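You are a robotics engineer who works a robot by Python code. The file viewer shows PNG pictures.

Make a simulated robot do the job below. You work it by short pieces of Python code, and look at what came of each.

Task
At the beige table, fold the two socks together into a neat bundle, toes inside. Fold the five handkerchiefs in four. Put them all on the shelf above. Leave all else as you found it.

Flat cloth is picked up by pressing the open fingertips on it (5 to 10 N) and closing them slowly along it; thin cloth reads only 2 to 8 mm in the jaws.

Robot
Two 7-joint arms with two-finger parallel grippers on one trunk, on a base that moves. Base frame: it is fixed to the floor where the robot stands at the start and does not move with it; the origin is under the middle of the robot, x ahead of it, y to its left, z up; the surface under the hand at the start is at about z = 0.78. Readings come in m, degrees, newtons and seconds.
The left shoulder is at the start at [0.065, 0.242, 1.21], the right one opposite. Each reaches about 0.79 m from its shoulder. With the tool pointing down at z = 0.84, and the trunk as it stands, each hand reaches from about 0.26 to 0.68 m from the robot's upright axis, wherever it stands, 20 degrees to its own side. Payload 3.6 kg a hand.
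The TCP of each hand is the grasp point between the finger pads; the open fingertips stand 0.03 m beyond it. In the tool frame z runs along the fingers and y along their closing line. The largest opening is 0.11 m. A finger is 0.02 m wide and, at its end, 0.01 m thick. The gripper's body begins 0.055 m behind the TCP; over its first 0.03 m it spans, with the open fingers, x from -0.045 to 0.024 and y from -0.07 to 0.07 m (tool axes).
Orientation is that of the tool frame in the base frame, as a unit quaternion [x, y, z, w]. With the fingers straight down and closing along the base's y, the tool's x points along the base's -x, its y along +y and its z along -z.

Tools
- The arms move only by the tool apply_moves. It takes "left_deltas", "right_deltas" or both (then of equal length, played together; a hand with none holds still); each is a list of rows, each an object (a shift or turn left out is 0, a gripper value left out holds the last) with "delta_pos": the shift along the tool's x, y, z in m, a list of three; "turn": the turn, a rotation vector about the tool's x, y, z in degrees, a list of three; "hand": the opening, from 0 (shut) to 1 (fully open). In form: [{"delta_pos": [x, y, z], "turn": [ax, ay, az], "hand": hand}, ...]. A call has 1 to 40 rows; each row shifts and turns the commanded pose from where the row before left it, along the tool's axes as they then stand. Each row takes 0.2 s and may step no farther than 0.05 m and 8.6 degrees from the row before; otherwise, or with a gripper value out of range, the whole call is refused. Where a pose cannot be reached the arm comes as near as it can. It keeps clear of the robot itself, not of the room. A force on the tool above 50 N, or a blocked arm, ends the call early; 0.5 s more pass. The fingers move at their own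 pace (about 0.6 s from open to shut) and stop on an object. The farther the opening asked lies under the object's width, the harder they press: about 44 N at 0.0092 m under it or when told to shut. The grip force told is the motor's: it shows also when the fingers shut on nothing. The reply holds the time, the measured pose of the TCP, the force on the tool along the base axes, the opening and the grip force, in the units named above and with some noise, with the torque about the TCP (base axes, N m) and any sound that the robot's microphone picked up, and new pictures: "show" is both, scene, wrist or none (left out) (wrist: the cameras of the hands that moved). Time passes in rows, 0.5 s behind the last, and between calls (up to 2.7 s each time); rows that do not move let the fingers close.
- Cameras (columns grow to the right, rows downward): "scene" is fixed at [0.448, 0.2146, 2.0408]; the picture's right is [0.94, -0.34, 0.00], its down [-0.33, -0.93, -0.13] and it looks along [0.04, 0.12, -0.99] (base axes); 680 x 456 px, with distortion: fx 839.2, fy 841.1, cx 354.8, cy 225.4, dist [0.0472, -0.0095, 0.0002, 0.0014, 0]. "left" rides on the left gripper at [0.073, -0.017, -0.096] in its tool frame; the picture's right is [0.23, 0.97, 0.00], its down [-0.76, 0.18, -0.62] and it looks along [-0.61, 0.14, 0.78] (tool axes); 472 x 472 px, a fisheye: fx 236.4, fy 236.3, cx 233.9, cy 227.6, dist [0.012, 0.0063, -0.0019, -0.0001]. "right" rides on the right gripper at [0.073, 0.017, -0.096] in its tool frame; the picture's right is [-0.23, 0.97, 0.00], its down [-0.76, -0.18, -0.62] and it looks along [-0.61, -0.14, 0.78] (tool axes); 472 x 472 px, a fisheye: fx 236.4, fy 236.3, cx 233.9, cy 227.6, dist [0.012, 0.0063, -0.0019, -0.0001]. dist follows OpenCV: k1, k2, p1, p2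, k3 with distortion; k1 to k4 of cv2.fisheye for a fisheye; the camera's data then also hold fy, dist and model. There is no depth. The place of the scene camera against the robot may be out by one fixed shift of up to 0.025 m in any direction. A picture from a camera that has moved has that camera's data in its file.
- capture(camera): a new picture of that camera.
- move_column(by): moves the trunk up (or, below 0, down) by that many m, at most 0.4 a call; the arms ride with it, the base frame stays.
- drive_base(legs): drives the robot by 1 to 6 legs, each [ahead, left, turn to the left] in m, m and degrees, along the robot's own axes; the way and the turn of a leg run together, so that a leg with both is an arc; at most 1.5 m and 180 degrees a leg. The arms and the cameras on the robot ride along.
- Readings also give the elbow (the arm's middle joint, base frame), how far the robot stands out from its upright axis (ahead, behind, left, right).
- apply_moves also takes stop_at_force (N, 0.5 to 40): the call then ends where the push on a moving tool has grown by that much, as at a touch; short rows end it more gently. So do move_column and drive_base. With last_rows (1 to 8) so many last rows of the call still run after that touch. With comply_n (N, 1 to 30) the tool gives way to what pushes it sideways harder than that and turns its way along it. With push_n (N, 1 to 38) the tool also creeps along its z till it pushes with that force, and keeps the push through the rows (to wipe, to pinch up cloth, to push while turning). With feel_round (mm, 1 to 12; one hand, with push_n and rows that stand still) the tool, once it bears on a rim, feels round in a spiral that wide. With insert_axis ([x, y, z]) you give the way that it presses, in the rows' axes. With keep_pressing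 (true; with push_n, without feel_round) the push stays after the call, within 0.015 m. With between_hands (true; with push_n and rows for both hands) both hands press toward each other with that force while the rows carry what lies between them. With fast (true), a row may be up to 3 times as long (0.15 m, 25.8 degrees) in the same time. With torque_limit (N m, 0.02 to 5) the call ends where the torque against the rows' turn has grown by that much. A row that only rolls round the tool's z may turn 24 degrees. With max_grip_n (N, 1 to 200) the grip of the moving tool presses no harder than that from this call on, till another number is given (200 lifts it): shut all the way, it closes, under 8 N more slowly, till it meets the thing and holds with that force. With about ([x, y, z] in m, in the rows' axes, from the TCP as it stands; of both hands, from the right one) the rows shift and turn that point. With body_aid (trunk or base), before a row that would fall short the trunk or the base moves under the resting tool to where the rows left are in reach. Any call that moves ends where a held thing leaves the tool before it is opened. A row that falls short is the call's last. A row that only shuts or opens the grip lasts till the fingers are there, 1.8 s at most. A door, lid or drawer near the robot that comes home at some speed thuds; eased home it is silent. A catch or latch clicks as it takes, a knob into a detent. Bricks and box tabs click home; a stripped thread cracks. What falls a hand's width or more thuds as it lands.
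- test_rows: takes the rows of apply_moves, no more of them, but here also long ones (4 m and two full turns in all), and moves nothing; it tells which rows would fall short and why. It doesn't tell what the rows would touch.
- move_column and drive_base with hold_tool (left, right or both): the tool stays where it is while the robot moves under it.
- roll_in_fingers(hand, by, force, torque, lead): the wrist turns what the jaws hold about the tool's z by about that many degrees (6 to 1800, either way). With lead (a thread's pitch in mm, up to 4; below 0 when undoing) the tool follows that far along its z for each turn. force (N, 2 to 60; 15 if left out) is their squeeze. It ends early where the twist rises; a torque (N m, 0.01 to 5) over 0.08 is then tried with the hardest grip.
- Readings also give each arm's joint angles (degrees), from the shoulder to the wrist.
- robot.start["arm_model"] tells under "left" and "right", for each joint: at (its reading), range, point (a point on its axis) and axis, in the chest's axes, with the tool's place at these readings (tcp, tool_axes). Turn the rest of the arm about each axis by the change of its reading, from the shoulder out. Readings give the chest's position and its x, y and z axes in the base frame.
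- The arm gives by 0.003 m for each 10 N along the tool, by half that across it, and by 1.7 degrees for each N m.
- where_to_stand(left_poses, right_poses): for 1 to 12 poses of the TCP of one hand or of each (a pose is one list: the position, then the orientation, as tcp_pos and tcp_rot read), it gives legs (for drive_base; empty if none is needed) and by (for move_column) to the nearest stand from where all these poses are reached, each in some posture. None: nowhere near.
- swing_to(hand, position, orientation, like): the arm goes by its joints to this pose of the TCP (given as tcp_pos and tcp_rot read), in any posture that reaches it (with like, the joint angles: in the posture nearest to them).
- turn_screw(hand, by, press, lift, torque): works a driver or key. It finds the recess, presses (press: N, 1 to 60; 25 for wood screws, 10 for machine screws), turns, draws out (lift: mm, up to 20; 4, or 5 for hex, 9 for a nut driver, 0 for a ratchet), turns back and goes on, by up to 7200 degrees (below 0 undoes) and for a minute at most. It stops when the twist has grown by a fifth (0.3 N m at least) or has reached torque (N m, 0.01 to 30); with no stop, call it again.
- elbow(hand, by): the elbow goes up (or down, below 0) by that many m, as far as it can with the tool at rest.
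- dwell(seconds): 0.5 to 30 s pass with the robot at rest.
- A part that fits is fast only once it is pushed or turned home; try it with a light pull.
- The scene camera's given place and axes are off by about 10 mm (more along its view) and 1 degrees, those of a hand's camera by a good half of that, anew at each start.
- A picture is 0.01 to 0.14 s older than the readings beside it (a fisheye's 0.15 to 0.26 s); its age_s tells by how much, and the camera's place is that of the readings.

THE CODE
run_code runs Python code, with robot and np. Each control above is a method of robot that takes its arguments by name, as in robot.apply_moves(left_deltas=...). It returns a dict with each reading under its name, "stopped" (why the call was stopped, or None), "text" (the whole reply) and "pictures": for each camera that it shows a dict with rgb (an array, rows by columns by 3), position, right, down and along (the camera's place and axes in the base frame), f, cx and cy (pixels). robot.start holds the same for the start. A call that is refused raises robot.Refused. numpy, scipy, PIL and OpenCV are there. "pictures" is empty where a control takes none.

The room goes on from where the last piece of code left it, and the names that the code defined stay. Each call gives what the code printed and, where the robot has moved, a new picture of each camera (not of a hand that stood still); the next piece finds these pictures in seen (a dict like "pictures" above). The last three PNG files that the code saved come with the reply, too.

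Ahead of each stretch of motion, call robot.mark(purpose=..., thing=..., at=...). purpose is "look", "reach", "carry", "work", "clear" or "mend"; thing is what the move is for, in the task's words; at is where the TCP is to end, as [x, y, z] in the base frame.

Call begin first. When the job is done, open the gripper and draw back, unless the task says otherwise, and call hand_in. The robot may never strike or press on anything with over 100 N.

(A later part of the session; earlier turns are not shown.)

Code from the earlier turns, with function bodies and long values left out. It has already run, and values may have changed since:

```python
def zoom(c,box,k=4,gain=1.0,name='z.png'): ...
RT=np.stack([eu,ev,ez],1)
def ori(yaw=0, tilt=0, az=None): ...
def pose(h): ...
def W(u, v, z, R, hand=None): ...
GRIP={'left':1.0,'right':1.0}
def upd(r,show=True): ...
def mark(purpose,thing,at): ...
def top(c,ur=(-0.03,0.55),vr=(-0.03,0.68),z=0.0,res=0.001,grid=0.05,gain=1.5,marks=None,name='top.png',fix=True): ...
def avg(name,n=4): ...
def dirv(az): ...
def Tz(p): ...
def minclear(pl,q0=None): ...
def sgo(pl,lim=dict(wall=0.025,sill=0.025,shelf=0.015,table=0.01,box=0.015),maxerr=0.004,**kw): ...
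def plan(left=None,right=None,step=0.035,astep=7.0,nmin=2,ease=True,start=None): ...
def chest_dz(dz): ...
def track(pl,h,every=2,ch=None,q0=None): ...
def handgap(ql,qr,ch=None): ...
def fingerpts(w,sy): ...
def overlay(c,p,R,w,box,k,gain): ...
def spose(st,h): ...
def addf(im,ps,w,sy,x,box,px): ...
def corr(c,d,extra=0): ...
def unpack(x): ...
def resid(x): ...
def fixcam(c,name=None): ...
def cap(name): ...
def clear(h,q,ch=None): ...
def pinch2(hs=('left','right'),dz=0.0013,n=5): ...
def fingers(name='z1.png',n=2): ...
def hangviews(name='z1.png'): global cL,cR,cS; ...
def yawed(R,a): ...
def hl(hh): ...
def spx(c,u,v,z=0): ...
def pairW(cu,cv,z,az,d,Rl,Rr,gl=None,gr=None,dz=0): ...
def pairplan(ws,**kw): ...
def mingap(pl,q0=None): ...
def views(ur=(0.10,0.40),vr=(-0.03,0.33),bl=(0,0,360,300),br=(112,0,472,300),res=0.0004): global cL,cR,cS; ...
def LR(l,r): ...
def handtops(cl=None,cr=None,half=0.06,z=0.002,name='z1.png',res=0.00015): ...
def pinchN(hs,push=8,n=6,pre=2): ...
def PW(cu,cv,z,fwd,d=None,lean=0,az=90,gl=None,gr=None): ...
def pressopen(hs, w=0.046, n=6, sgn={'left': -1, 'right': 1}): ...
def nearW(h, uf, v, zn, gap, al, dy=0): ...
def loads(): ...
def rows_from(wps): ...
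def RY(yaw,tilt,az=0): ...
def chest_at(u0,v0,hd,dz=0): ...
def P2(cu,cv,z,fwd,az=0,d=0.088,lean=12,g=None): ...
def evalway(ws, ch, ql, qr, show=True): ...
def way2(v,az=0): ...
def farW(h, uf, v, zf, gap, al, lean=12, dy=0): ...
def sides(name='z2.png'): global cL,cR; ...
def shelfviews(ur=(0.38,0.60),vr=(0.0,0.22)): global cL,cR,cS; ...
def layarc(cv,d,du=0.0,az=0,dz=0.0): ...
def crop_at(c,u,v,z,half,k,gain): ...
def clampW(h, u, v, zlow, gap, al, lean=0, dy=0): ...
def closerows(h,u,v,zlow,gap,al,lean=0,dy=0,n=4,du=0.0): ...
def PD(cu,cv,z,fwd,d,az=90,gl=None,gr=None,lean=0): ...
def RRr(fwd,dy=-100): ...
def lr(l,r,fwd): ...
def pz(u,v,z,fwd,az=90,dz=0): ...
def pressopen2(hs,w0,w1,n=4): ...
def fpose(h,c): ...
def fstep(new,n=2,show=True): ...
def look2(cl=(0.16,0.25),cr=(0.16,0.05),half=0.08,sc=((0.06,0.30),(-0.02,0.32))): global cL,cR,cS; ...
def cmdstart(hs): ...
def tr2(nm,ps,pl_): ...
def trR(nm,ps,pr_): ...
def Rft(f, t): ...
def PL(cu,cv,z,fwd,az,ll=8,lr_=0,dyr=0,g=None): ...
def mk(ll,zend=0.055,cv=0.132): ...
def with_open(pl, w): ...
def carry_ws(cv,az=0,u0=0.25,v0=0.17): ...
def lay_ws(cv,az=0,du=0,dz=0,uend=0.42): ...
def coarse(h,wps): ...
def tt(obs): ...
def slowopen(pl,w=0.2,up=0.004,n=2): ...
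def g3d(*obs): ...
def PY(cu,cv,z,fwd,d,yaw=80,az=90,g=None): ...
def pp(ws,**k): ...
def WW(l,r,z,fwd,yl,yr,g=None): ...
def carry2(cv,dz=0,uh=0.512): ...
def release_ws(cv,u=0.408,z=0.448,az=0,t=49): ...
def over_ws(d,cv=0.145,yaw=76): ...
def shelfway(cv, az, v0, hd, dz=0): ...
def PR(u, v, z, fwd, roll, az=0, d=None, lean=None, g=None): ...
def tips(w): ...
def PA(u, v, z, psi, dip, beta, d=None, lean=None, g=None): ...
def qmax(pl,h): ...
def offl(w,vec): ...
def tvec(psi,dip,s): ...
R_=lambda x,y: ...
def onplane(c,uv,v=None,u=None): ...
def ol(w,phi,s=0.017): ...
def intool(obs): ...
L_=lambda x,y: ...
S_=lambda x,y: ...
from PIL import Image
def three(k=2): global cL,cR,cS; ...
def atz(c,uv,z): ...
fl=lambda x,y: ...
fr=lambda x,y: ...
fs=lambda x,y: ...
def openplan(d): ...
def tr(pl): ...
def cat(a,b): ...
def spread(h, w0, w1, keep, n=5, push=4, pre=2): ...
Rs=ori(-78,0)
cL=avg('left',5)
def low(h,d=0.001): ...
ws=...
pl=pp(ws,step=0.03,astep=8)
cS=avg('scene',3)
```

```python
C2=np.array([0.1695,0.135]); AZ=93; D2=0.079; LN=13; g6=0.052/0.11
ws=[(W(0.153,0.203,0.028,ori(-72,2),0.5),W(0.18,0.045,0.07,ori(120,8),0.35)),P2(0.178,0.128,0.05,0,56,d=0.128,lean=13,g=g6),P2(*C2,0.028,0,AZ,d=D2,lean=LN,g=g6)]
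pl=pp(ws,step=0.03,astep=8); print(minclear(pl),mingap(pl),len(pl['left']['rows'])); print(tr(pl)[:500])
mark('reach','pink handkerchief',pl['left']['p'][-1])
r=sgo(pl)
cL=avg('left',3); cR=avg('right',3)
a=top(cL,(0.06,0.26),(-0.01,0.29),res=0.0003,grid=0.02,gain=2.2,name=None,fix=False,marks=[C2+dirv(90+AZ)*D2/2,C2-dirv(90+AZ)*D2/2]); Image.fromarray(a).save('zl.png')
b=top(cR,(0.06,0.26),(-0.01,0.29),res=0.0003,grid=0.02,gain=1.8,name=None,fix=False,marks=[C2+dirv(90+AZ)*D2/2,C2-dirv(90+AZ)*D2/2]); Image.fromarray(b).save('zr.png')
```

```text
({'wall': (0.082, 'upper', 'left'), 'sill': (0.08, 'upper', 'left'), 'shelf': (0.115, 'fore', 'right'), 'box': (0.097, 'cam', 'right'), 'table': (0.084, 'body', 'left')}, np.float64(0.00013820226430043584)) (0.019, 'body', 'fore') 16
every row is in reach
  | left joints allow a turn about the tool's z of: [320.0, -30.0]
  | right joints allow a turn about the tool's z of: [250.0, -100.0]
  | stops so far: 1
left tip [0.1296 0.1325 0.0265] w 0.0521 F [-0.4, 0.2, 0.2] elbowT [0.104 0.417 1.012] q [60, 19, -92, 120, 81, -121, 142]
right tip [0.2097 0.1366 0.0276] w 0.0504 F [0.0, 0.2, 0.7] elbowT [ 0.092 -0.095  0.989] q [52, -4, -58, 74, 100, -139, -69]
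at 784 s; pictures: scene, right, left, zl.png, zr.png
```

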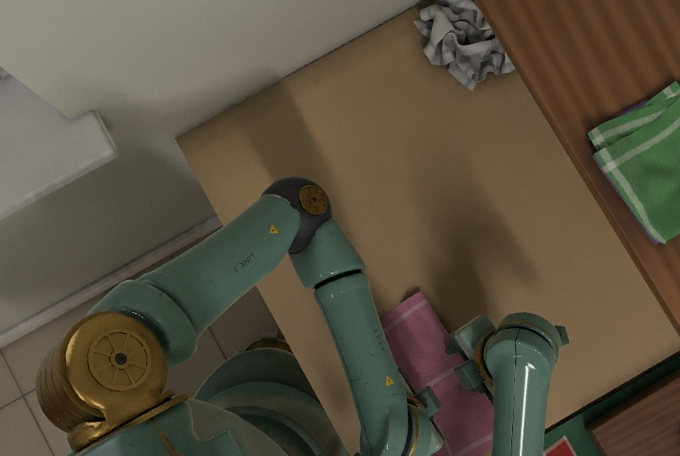

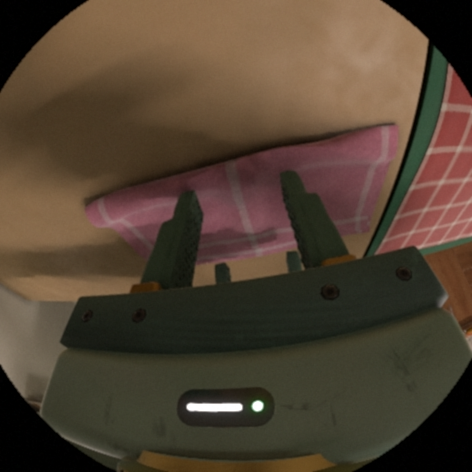

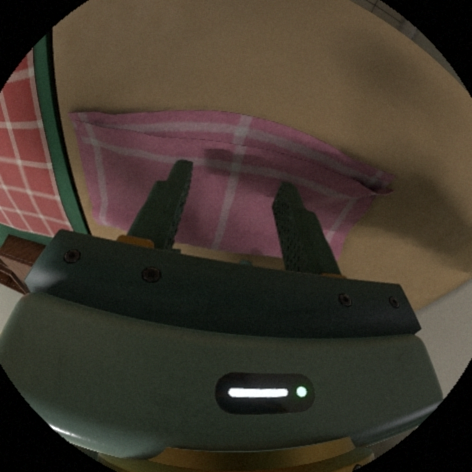

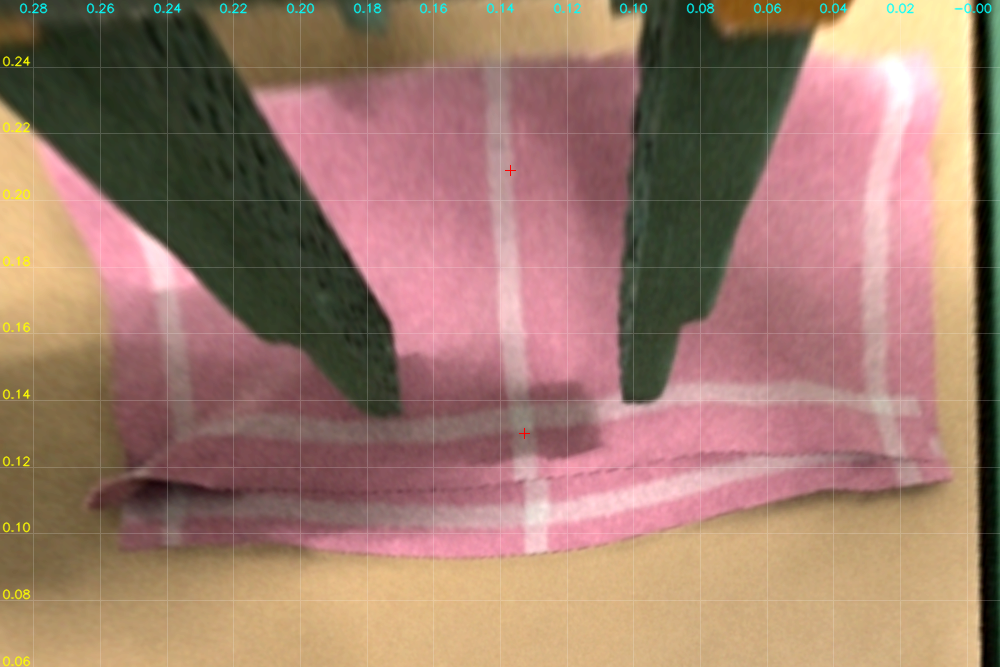

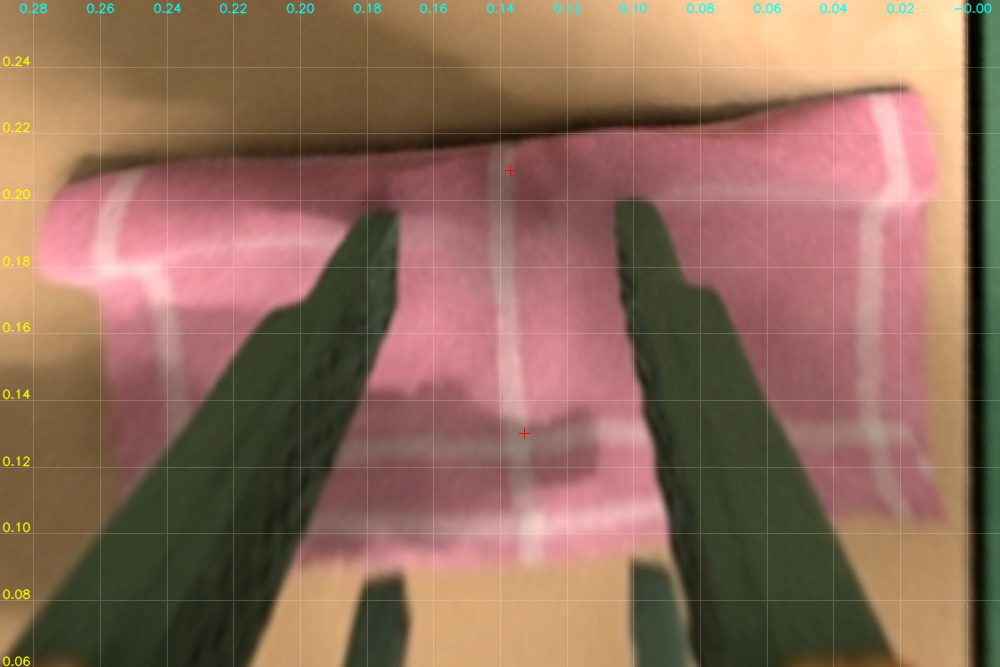

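```python
C2=np.array([0.1712,0.1345]); AZ=93; D2=0.0775
pl=pp([P2(*C2,0.0052,0,AZ,d=D2,lean=LN,g=g6)],step=0.012); print(minclear(pl),mingap(pl))
mark('reach','pink handkerchief',pl['left']['p'][-1])
r=sgo(pl)
r=pinchN(['left','right'],push=8,n=7)
cL=avg('left',3); cR=avg('right',3)
zoom(cL,(60,70,420,270),3.2,2.2,'zl.png'); zoom(cR,(60,70,420,270),3.2,1.8,'zr.png')
```

```text
({'wall': (0.161, 'upper', 'left'), 'sill': (0.125, 'upper', 'left'), 'shelf': (0.141, 'fore', 'right'), 'box': (0.111, 'body', 'right'), 'table': (0.082, 'body', 'left')}, np.float64(0.00019031978935248376)) (0.021, 'body', 'fore')
  | left joints allow a turn about the tool's z of: [320.0, -70.0]
  | right joints allow a turn about the tool's z of: [250.0, -90.0]
  | stops so far: 1
left tip [0.132  0.1321 0.005 ] w 0.0521 F [-0.4, 0.2, 0.9] elbowT [0.095 0.418 1.002] q [58, 19, -92, 116, 76, -118, 138]
right tip [0.21   0.1352 0.0047] w 0.0504 F [0.3, 0.2, 1.0] elbowT [ 0.084 -0.092  0.981] q [50, -4, -57, 71, 94, -135, -75]
left pinch: w 0.0084 grip 44.2 tip [0.1333 0.1324 0.005 ] F [0.0, 0.5, 8.7] None
right pinch: w 0.0025 grip 44.1 tip [0.2086 0.137  0.0031] F [-1.4, -0.2, 7.5] None
took 3.6
at 789 s; pictures: scene, right, left, zl.png, zr.png
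```

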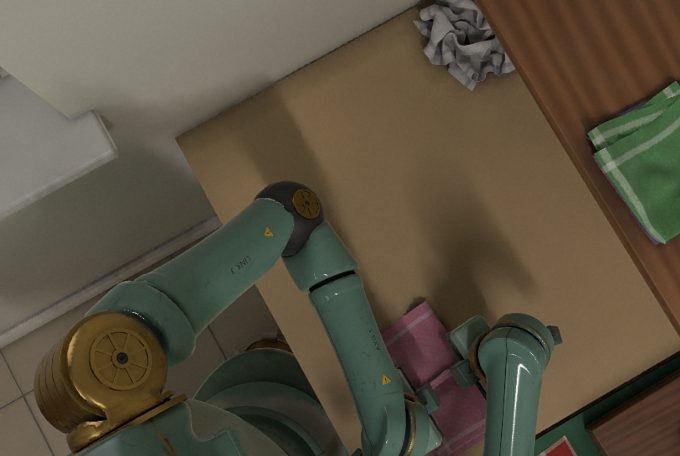

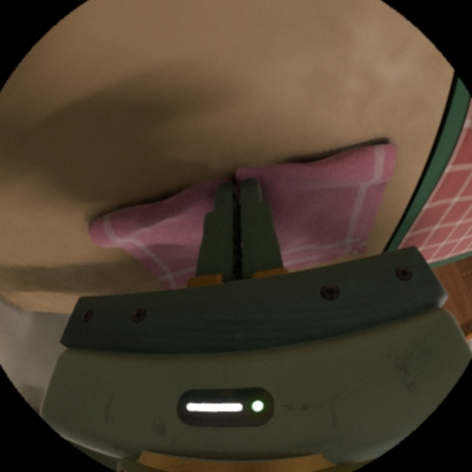

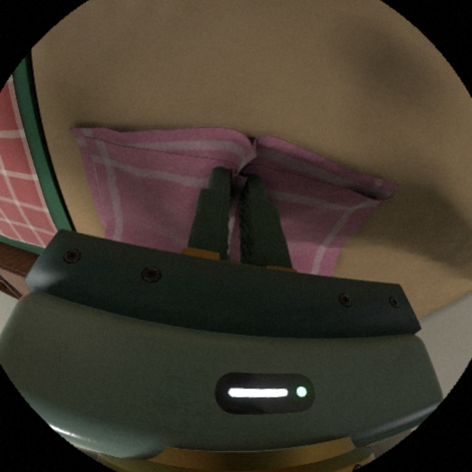

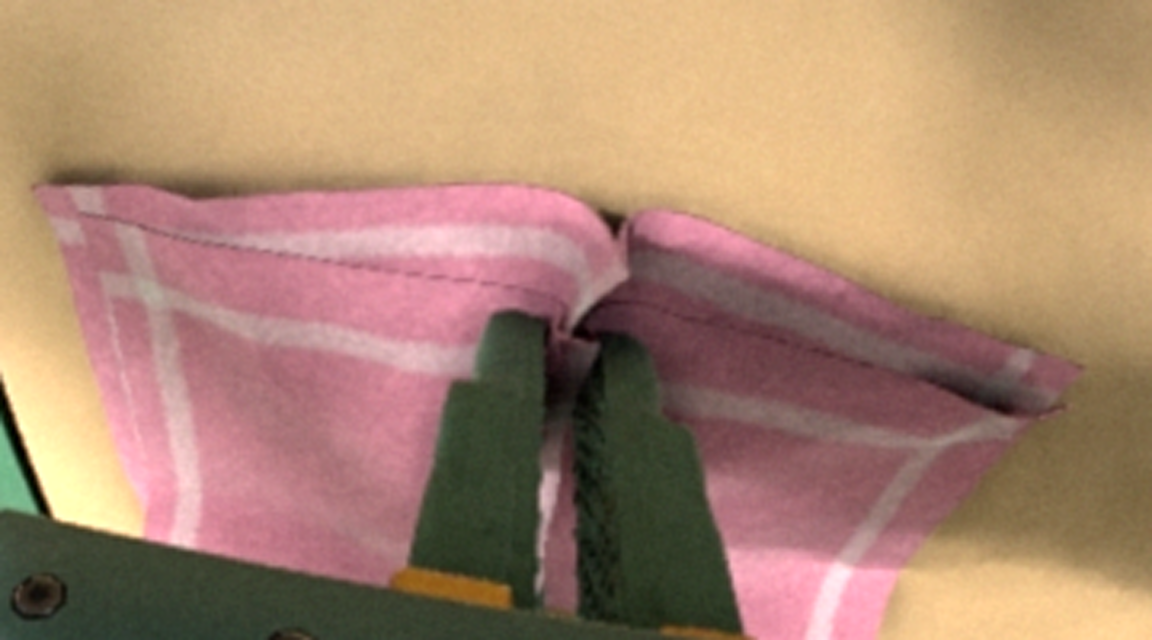

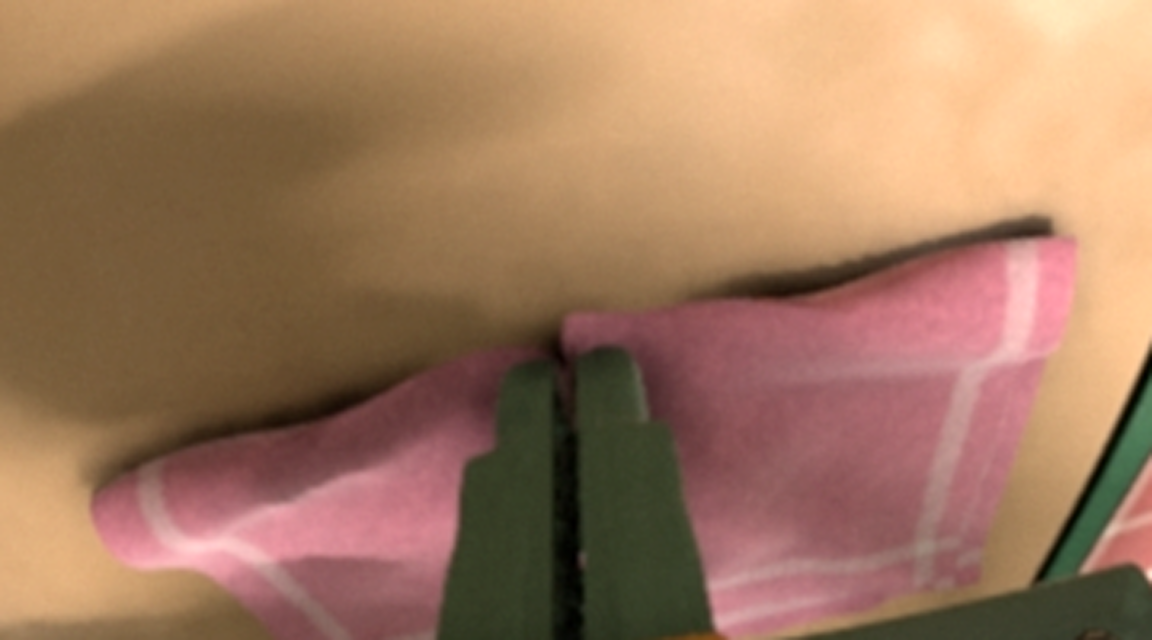

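```python
st={h:low(h,0.0024) for h in ('left','right')}
pl=pp([P2(*C2,0.045,0,AZ,d=D2,lean=LN)],step=0.018,start=st); print(minclear(pl),mingap(pl))
mark('work','pink handkerchief',pl['left']['p'][-1])
r=sgo(pl)
cL=avg('left',3); cR=avg('right',3)
zoom(cL,(60,70,420,270),3.2,2.2,'zl.png'); zoom(cR,(60,70,420,270),3.2,1.8,'zr.png')
```

```text
({'wall': (0.16, 'upper', 'left'), 'sill': (0.124, 'upper', 'left'), 'shelf': (0.127, 'fore', 'right'), 'box': (0.111, 'body', 'right'), 'table': (0.078, 'body', 'right')}, np.float64(0.00010322085402979024)) (0.018, 'body', 'fore')
  | left joints allow a turn about the tool's z of: [320.0, -30.0]
  | right joints allow a turn about the tool's z of: [280.0, -110.0]
  | stops so far: 1
left tip [0.1328 0.1324 0.0442] w 0.0083 F [2.6, 0.2, 0.5] elbowT [0.112 0.417 1.023] q [62, 19, -91, 121, 85, -123, 144]
right tip [0.2094 0.1357 0.0439] w 0.0025 F [-2.5, -0.8, 0.4] elbowT [ 0.1   -0.101  0.998] q [54, -3, -60, 76, 105, -141, -65]
at 791 s; pictures: scene, right, left, zl.png, zr.png
```

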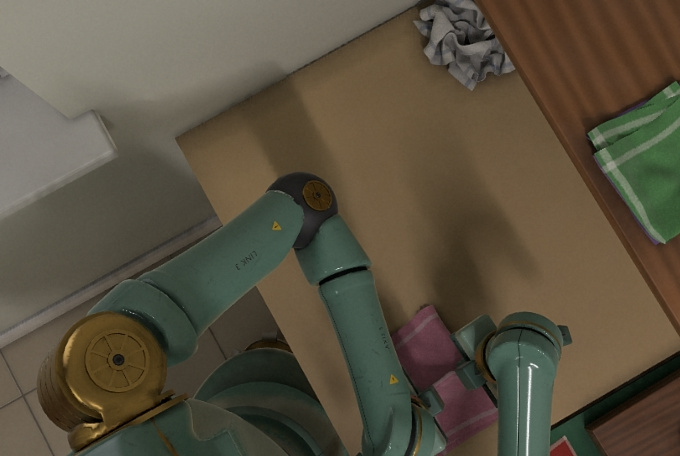

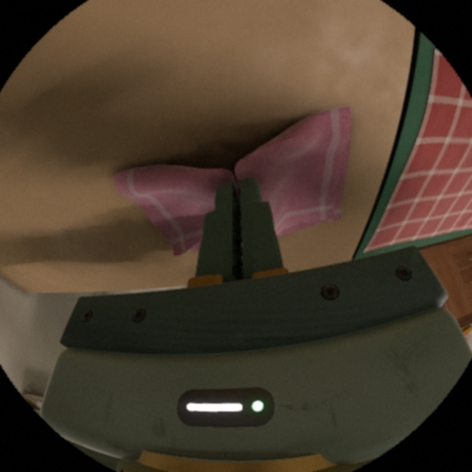

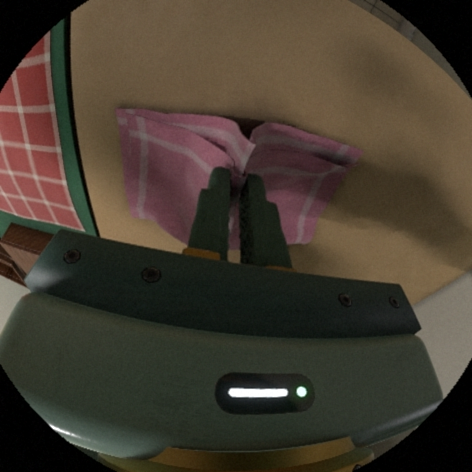

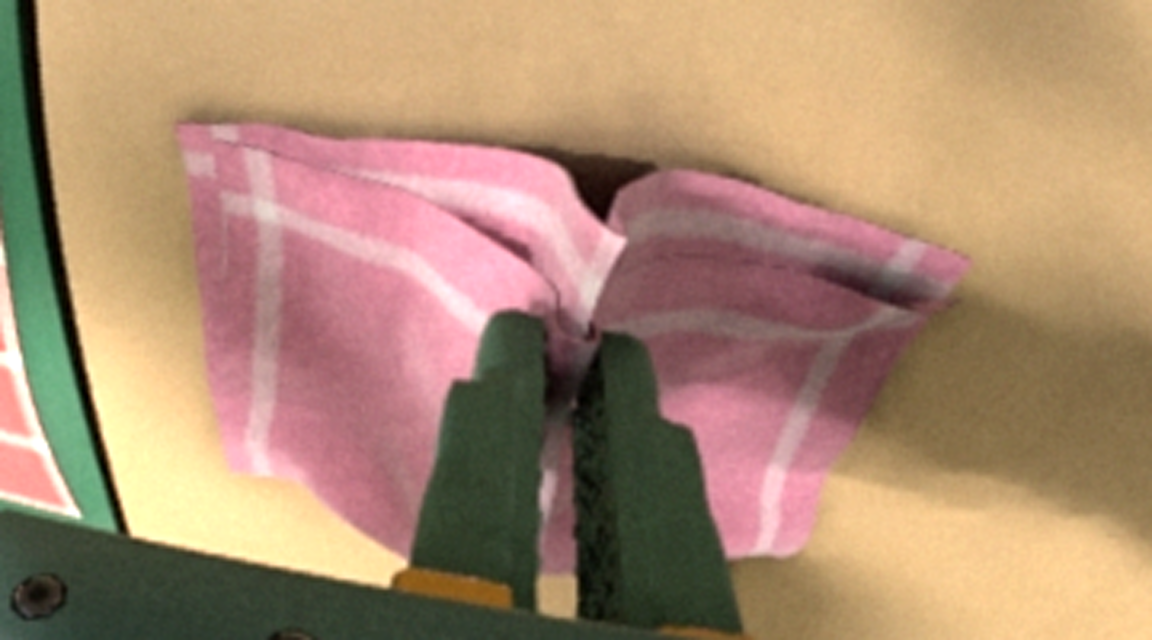

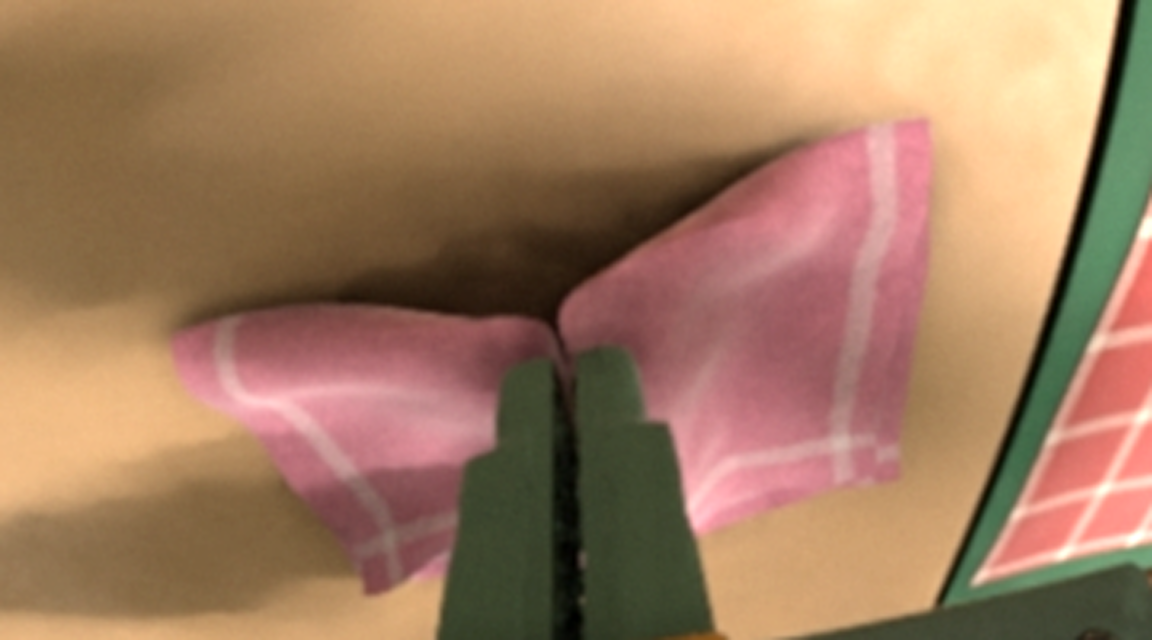

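```python
D2=0.076; CV=0.242
ws=[P2(C2[0]+0.005,C2[1]+0.003,0.11,3,AZ-10,d=D2,lean=LN),P2(0.22,0.155,0.165,12,AZ/2-3,d=D2,lean=LN)]+carry2(CV,0.026)
pl=pp(ws,step=0.035,astep=7); print(minclear(pl),mingap(pl),len(pl['left']['rows'])); print(tr(pl)[:500])
track(pl,'left',every=5); track(pl,'right',every=5)
```

```text
({'wall': (0.065, 'upper', 'left'), 'sill': (0.092, 'upper', 'left'), 'shelf': (0.061, 'fore', 'right'), 'box': (0.131, 'body', 'right'), 'table': (0.121, 'body', 'right')}, np.float64(0.0001084513202155293)) (0.019, 'body', 'fore') 32
every row is in reach
0 [  62.   19.  -91.  121.   85. -123.  144.] [0.112 0.418 1.023] 0.134 0.162 0.0
5 [  75.   23.  -85.  129.  105. -131.  127.] [0.141 0.437 1.088] 0.149 0.143 0.0
10 [  71.   30.  -71.  130.  105. -133.   79.] [0.122 0.476 1.082] 0.117 0.104 0.0
15 [  65.   34.  -51.  129.  105. -130.   29.] [0.102 0.499 1.069] 0.092 0.081 0.0
20 [  78.   37.  -40.  132.  104. -133.   23.] [0.117 0.515 1.133] 0.118 0.065 0.0
25 [  98.   33.  -35.  117.  111. -138.   15.] [0.136 0.497 1.225] 0.176 0.083 0.0
30 [  93.   14.  -20.   85.   68. -112.  -35.] [0.17  0.411 1.2  ] 0.203 0.169 0.0
0 [  54.   -3.  -60.   76.  105. -141.  -65.] [ 0.101 -0.1    0.998] 0.435 0.434 0.0
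5 [  63.    6.  -57.   90.  117. -136.  -38.] [ 0.129 -0.148  1.033] 0.47 0.455 0.0
10 [  63.   11.  -54.  103.  105. -127.   -9.] [ 0.128 -0.178  1.035] 0.514 0.481 0.0
15 [  74.   12.  -64.  114.   99. -130.   39.] [ 0.153 -0.178  1.084] 0.468 0.496 0.0
20 [  91.    4.  -61.  110.   94. -137.   41.] [ 0.177 -0.134  1.176] 0.472 0.461 0.0
25 [ 107.   -5.  -51.   93.   91. -138.   28.] [ 0.166 -0.088  1.268] 0.531 0.441 0.0
30 [112. -13. -51.  52.  56. -90. -18.] [ 0.149 -0.048  1.291] 0.609 0.423 0.0001
at 791 s; pictures: scene
```

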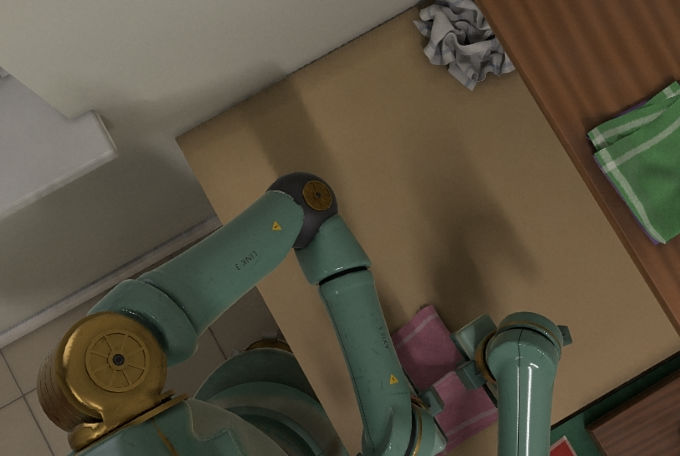

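```python
pl=pp(ws[:3],step=0.035,astep=7)
mark('carry','pink handkerchief',pl['left']['p'][-1])
r=sgo(pl)
cap('scene'); cL=avg('left',3); cR=avg('right',3); cS=avg('scene',2)
Image.fromarray(np.hstack([zoom(cL,(130,40,330,240),4.4,2.0,None),zoom(cR,(140,40,340,240),4.4,1.7,None)])).save('z2.png')
```

```text
| left joints allow a turn about the tool's z of: [210.0, -150.0]
  | right joints allow a turn about the tool's z of: [130.0, -220.0]
  | stops so far: 1
left tip [0.2493 0.2078 0.2404] w 0.0079 F [0.0, -0.4, 0.2] elbowT [0.102 0.5   1.071] q [66, 34, -50, 129, 105, -131, 29]
right tip [0.2521 0.1319 0.2399] w 0.0024 F [0.4, 0.2, 0.3] elbowT [ 0.159 -0.184  1.102] q [77, 13, -66, 114, 98, -127, 39]
at 795 s; pictures: scene, right, left, z2.png
```

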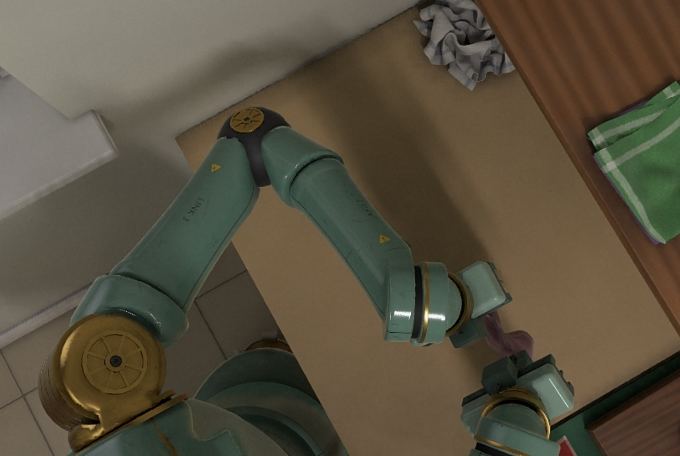

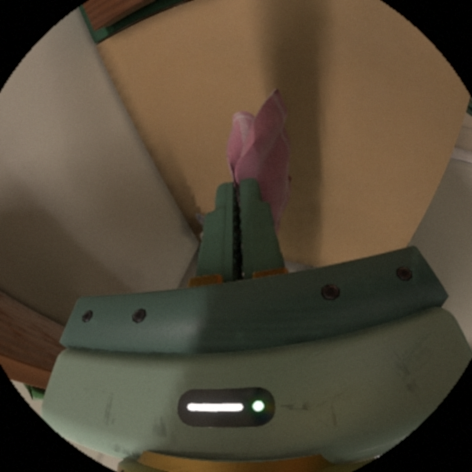

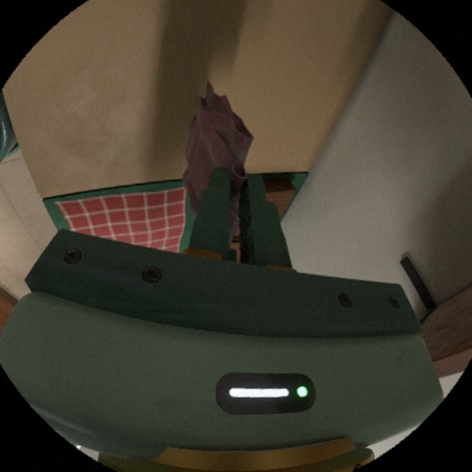

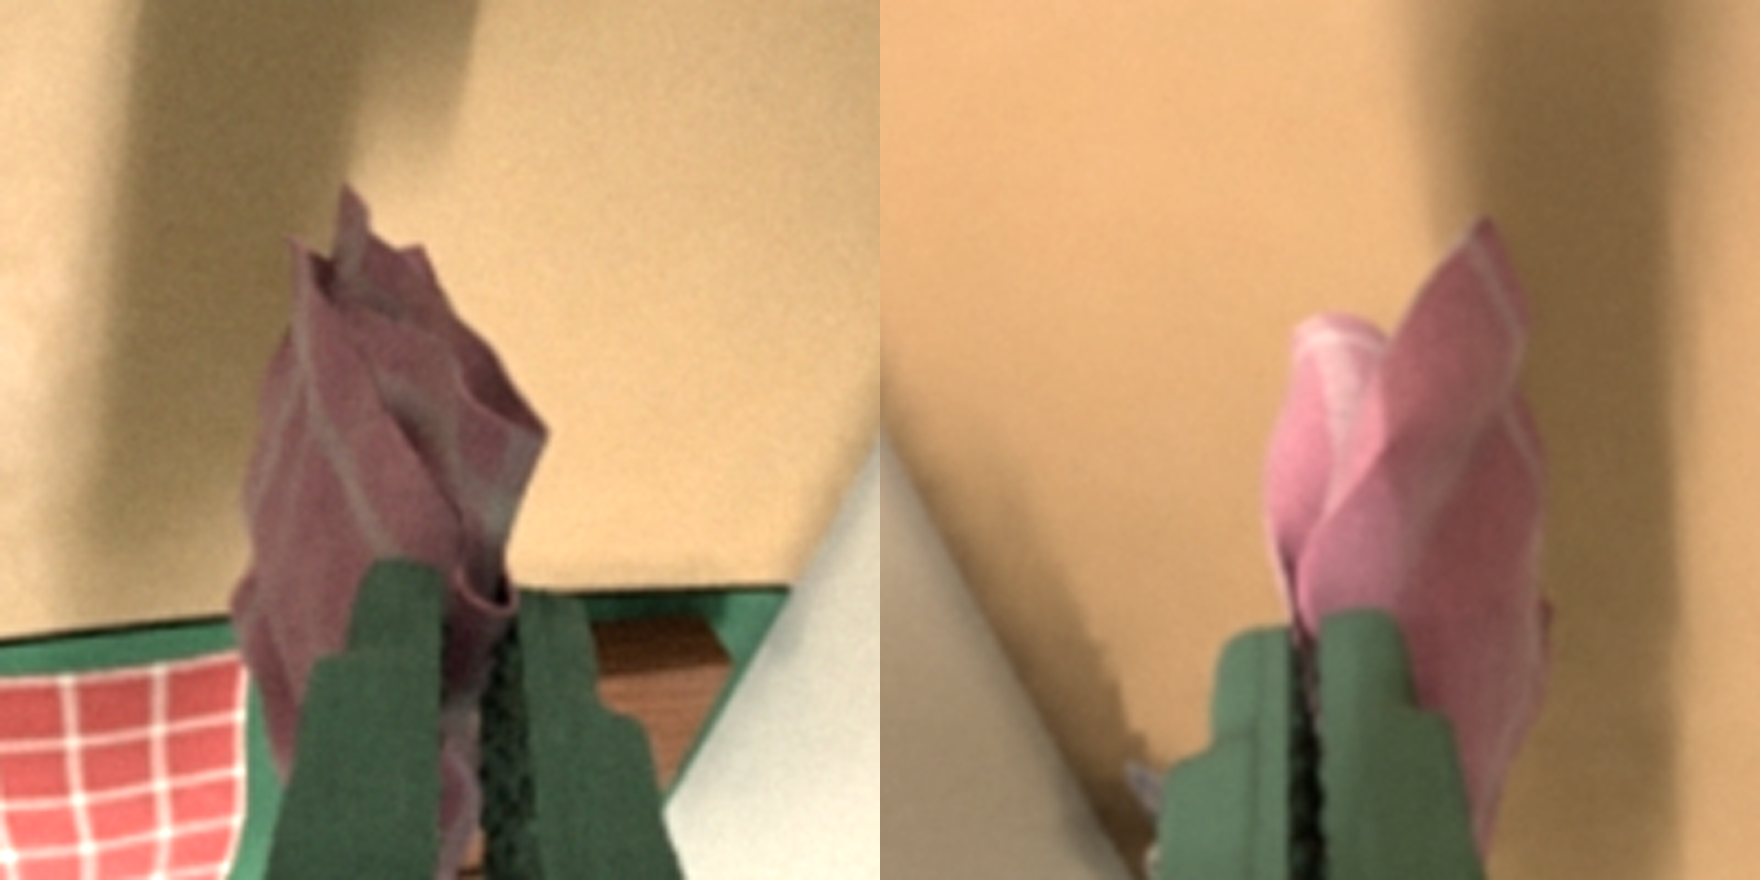

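```python
pl=pp(ws[3:],step=0.035,astep=7); print(minclear(pl),mingap(pl))
mark('carry','pink handkerchief',pl['left']['p'][-1])
r=sgo(pl)
```

```text
({'wall': (0.067, 'upper', 'left'), 'sill': (0.092, 'upper', 'left'), 'shelf': (0.065, 'finger', 'left'), 'box': (0.242, 'upper', 'right'), 'table': (0.218, 'upper', 'left')}, np.float64(0.00011427008858468209)) (0.026, 'body', 'body')
  | left joints allow a turn about the tool's z of: [130.0, -250.0]
  | right joints allow a turn about the tool's z of: [200.0, -150.0]
  | stops so far: 1
left tip [0.5129 0.2786 0.5854] w 0.0079 F [0.0, -0.3, -0.3] elbowT [0.17  0.408 1.205] q [94, 14, -24, 75, 62, -99, -43]
right tip [0.5109 0.2043 0.5873] w 0.0023 F [0.4, 0.4, 0.0] elbowT [ 0.14  -0.031  1.302] q [115, -16, -55, 37, 54, -76, -26]
at 799 s; pictures: scene, right, left
```

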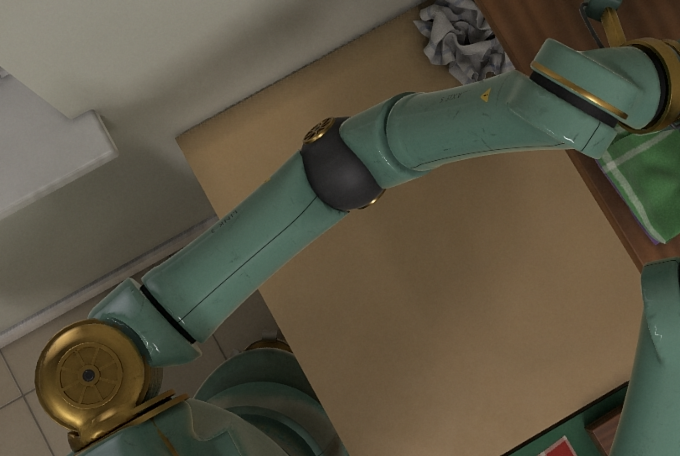

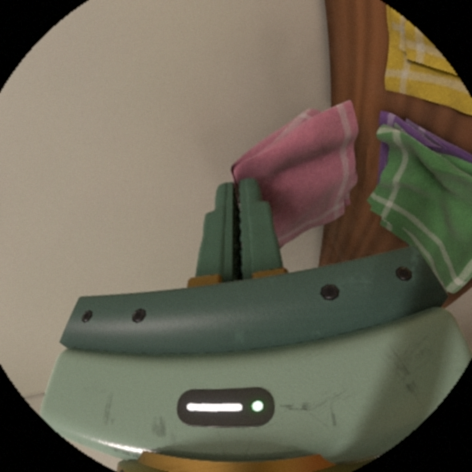

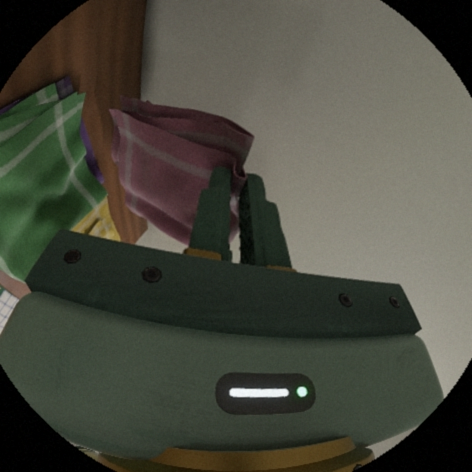

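```python
cap('scene'); cL=avg('left',4); cR=avg('right',4); cS=avg('scene',2)
zoom(cL,(90,20,330,240),4.6,2.0,'zl.png'); zoom(cR,(140,20,380,240),4.6,1.7,'zr.png'); zoom(cS,(540,40,680,280),4,1.5,'zs.png')
print(Tz(cL['position']),Tz(cR['position']))
```

```text
[0.4052706  0.37312901 0.61096468] [0.40586985 0.10536737 0.61256421]
at 800 s; pictures: zl.png, zr.png, zs.png
```

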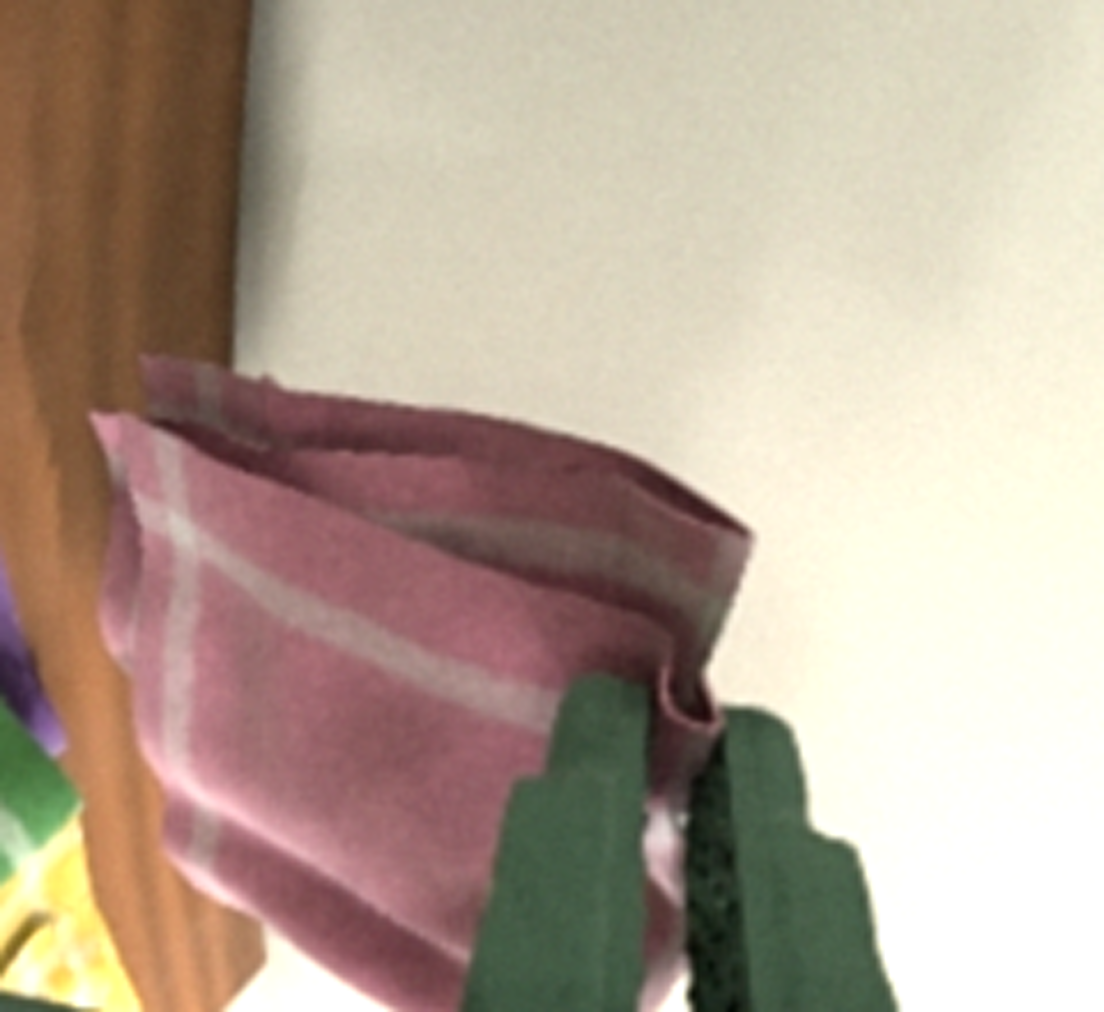

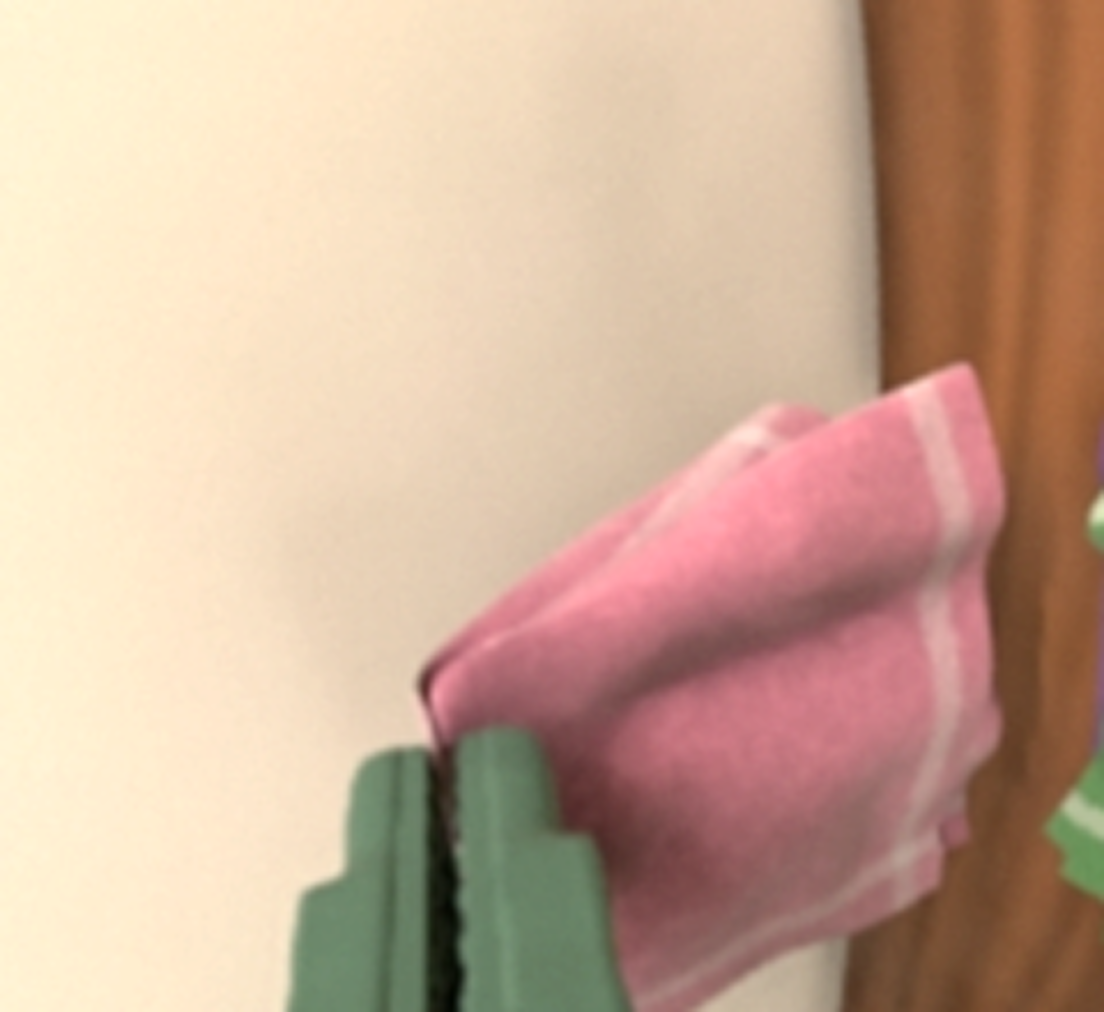

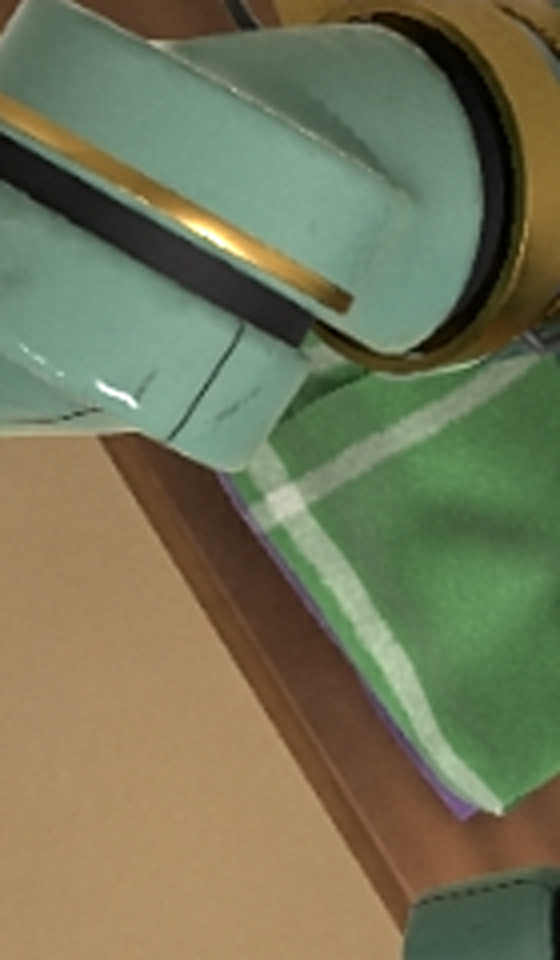

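```python
fl=lambda x,y:np.array([90+x/4.6-0.39,20+y/4.6-0.39]); fr=lambda x,y:np.array([140+x/4.6-0.39,20+y/4.6-0.39])
print('near outer corner',tt([(cL,fl(122,412)),(cR,fr(940,888))]))
print('near inner corner',tt([(cL,fl(92,411)),(cR,fr(968,838))]))
print('stripe x',tt([(cL,fl(180,528)),(cR,fr(900,858))]))
print('tube end',tt([(cL,fl(170,850)),(cR,fr(968,365))]))
print('belly',tt([(cL,fl(102,620)),(cR,fr(1002,725))]))
print('far tube',onplane(cR,fr(780,403),v=0.195), 'far corner',onplane(cL,fl(140,355),v=0.30))
a=top(cL,(0.36,0.60),(0.14,0.36),z=0.445,res=0.0003,grid=0.02,gain=1.9,name=None,fix=False); b=top(cR,(0.36,0.60),(0.14,0.36),z=0.445,res=0.0003,grid=0.02,gain=1.6,name=None,fix=False)
Image.fromarray(np.hstack([a,b])).save('z1.png')
```

```text
near outer corner (array([0.5183, 0.2958, 0.4809]), array([0.0002, 0.0002]))
near inner corner (array([0.523, 0.291, 0.468]), array([0.0002, 0.0002]))
stripe x (array([0.5184, 0.278 , 0.4943]), array([0.0007, 0.0007]))
tube end (array([0.5288, 0.1782, 0.473 ]), array([0.0035, 0.0035]))
belly (array([0.5171, 0.2509, 0.4713]), array([0.0001, 0.0001]))
far tube [0.568 0.195 0.489] far corner [0.53  0.3   0.473]
at 800 s; pictures: z1.png
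```

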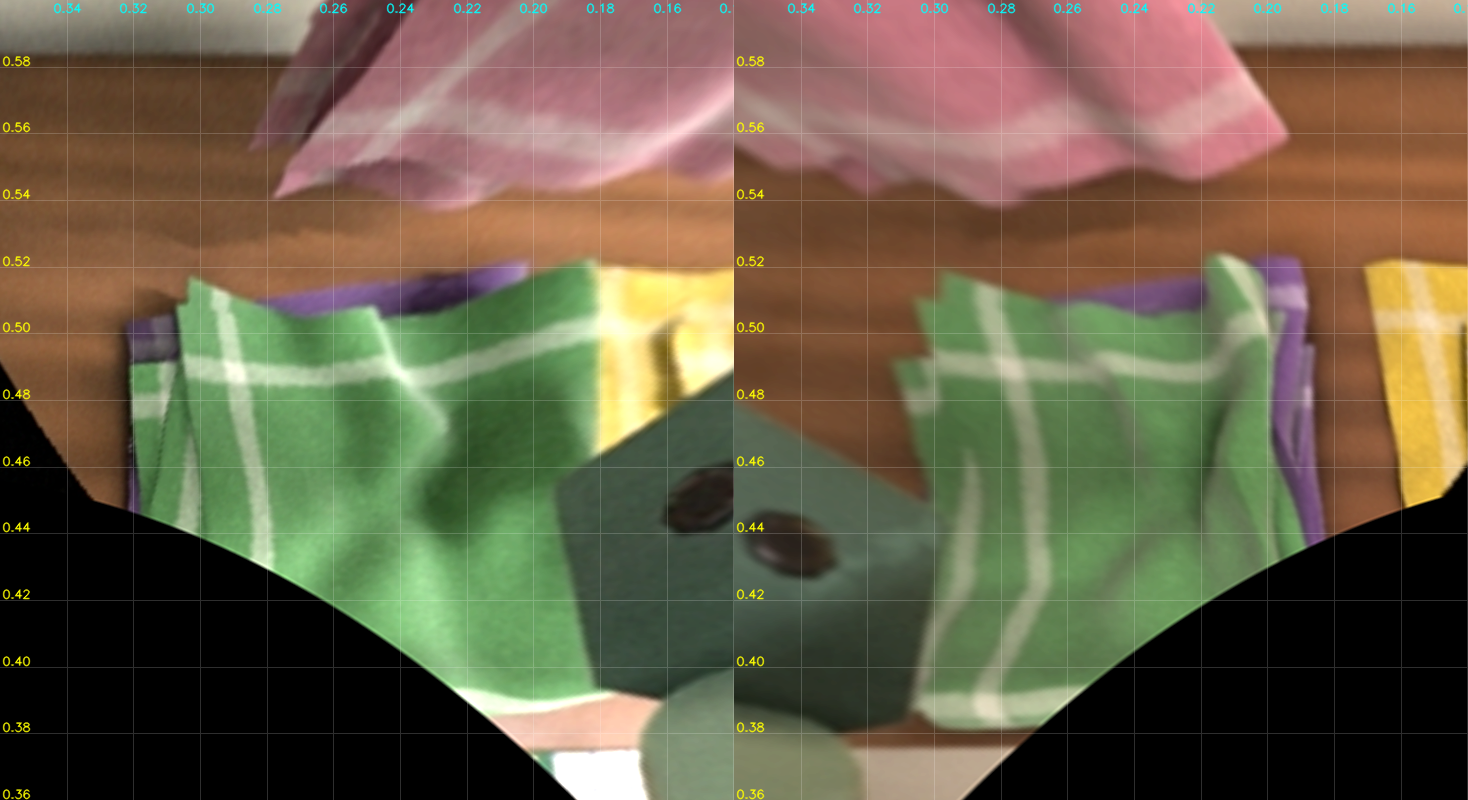

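```python
CV=0.25
lay=[(0.507,0.567,69),(0.494,0.558,67),(0.470,0.551,64),(0.44,0.533,60),(0.416,0.503,54),(0.404,0.478,50)]
lws=[P2(u,CV,z,t,0,d=D2,lean=LN) for u,z,t in lay]
pl=pp(lws[:3],step=0.014); print(minclear(pl),mingap(pl))
mark('carry','pink handkerchief',pl['left']['p'][-1])
LIM=dict(wall=0.025,sill=0.025,shelf=-0.01,table=0.01,box=0.015)
r=sgo(pl,lim=LIM)
cL=avg('left',3); cR=avg('right',3)
Image.fromarray(np.hstack([zoom(cL,(90,50,290,260),4.4,2.0,None),zoom(cR,(190,50,390,260),4.4,1.7,None)])).save('z2.png')
```

```text
({'wall': (0.152, 'upper', 'left'), 'sill': (0.186, 'upper', 'left'), 'shelf': (0.087, 'body', 'left'), 'box': (0.399, 'upper', 'right'), 'table': (0.322, 'upper', 'left')}, np.float64(0.00016206235944706758)) (0.024, 'body', 'body')
  | left joints allow a turn about the tool's z of: [140.0, -240.0]
  | right joints allow a turn about the tool's z of: [190.0, -160.0]
  | stops so far: 1
left tip [0.4698 0.2881 0.5503] w 0.0079 F [0.3, -0.2, 0.0] elbowT [0.164 0.43  1.174] q [88, 18, -22, 89, 72, -112, -32]
right tip [0.4699 0.2124 0.5505] w 0.0023 F [0.2, 0.6, 0.4] elbowT [ 0.156 -0.05   1.271] q [108, -12, -53, 55, 58, -92, -14]
at 801 s; pictures: scene, right, left, z2.png
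```

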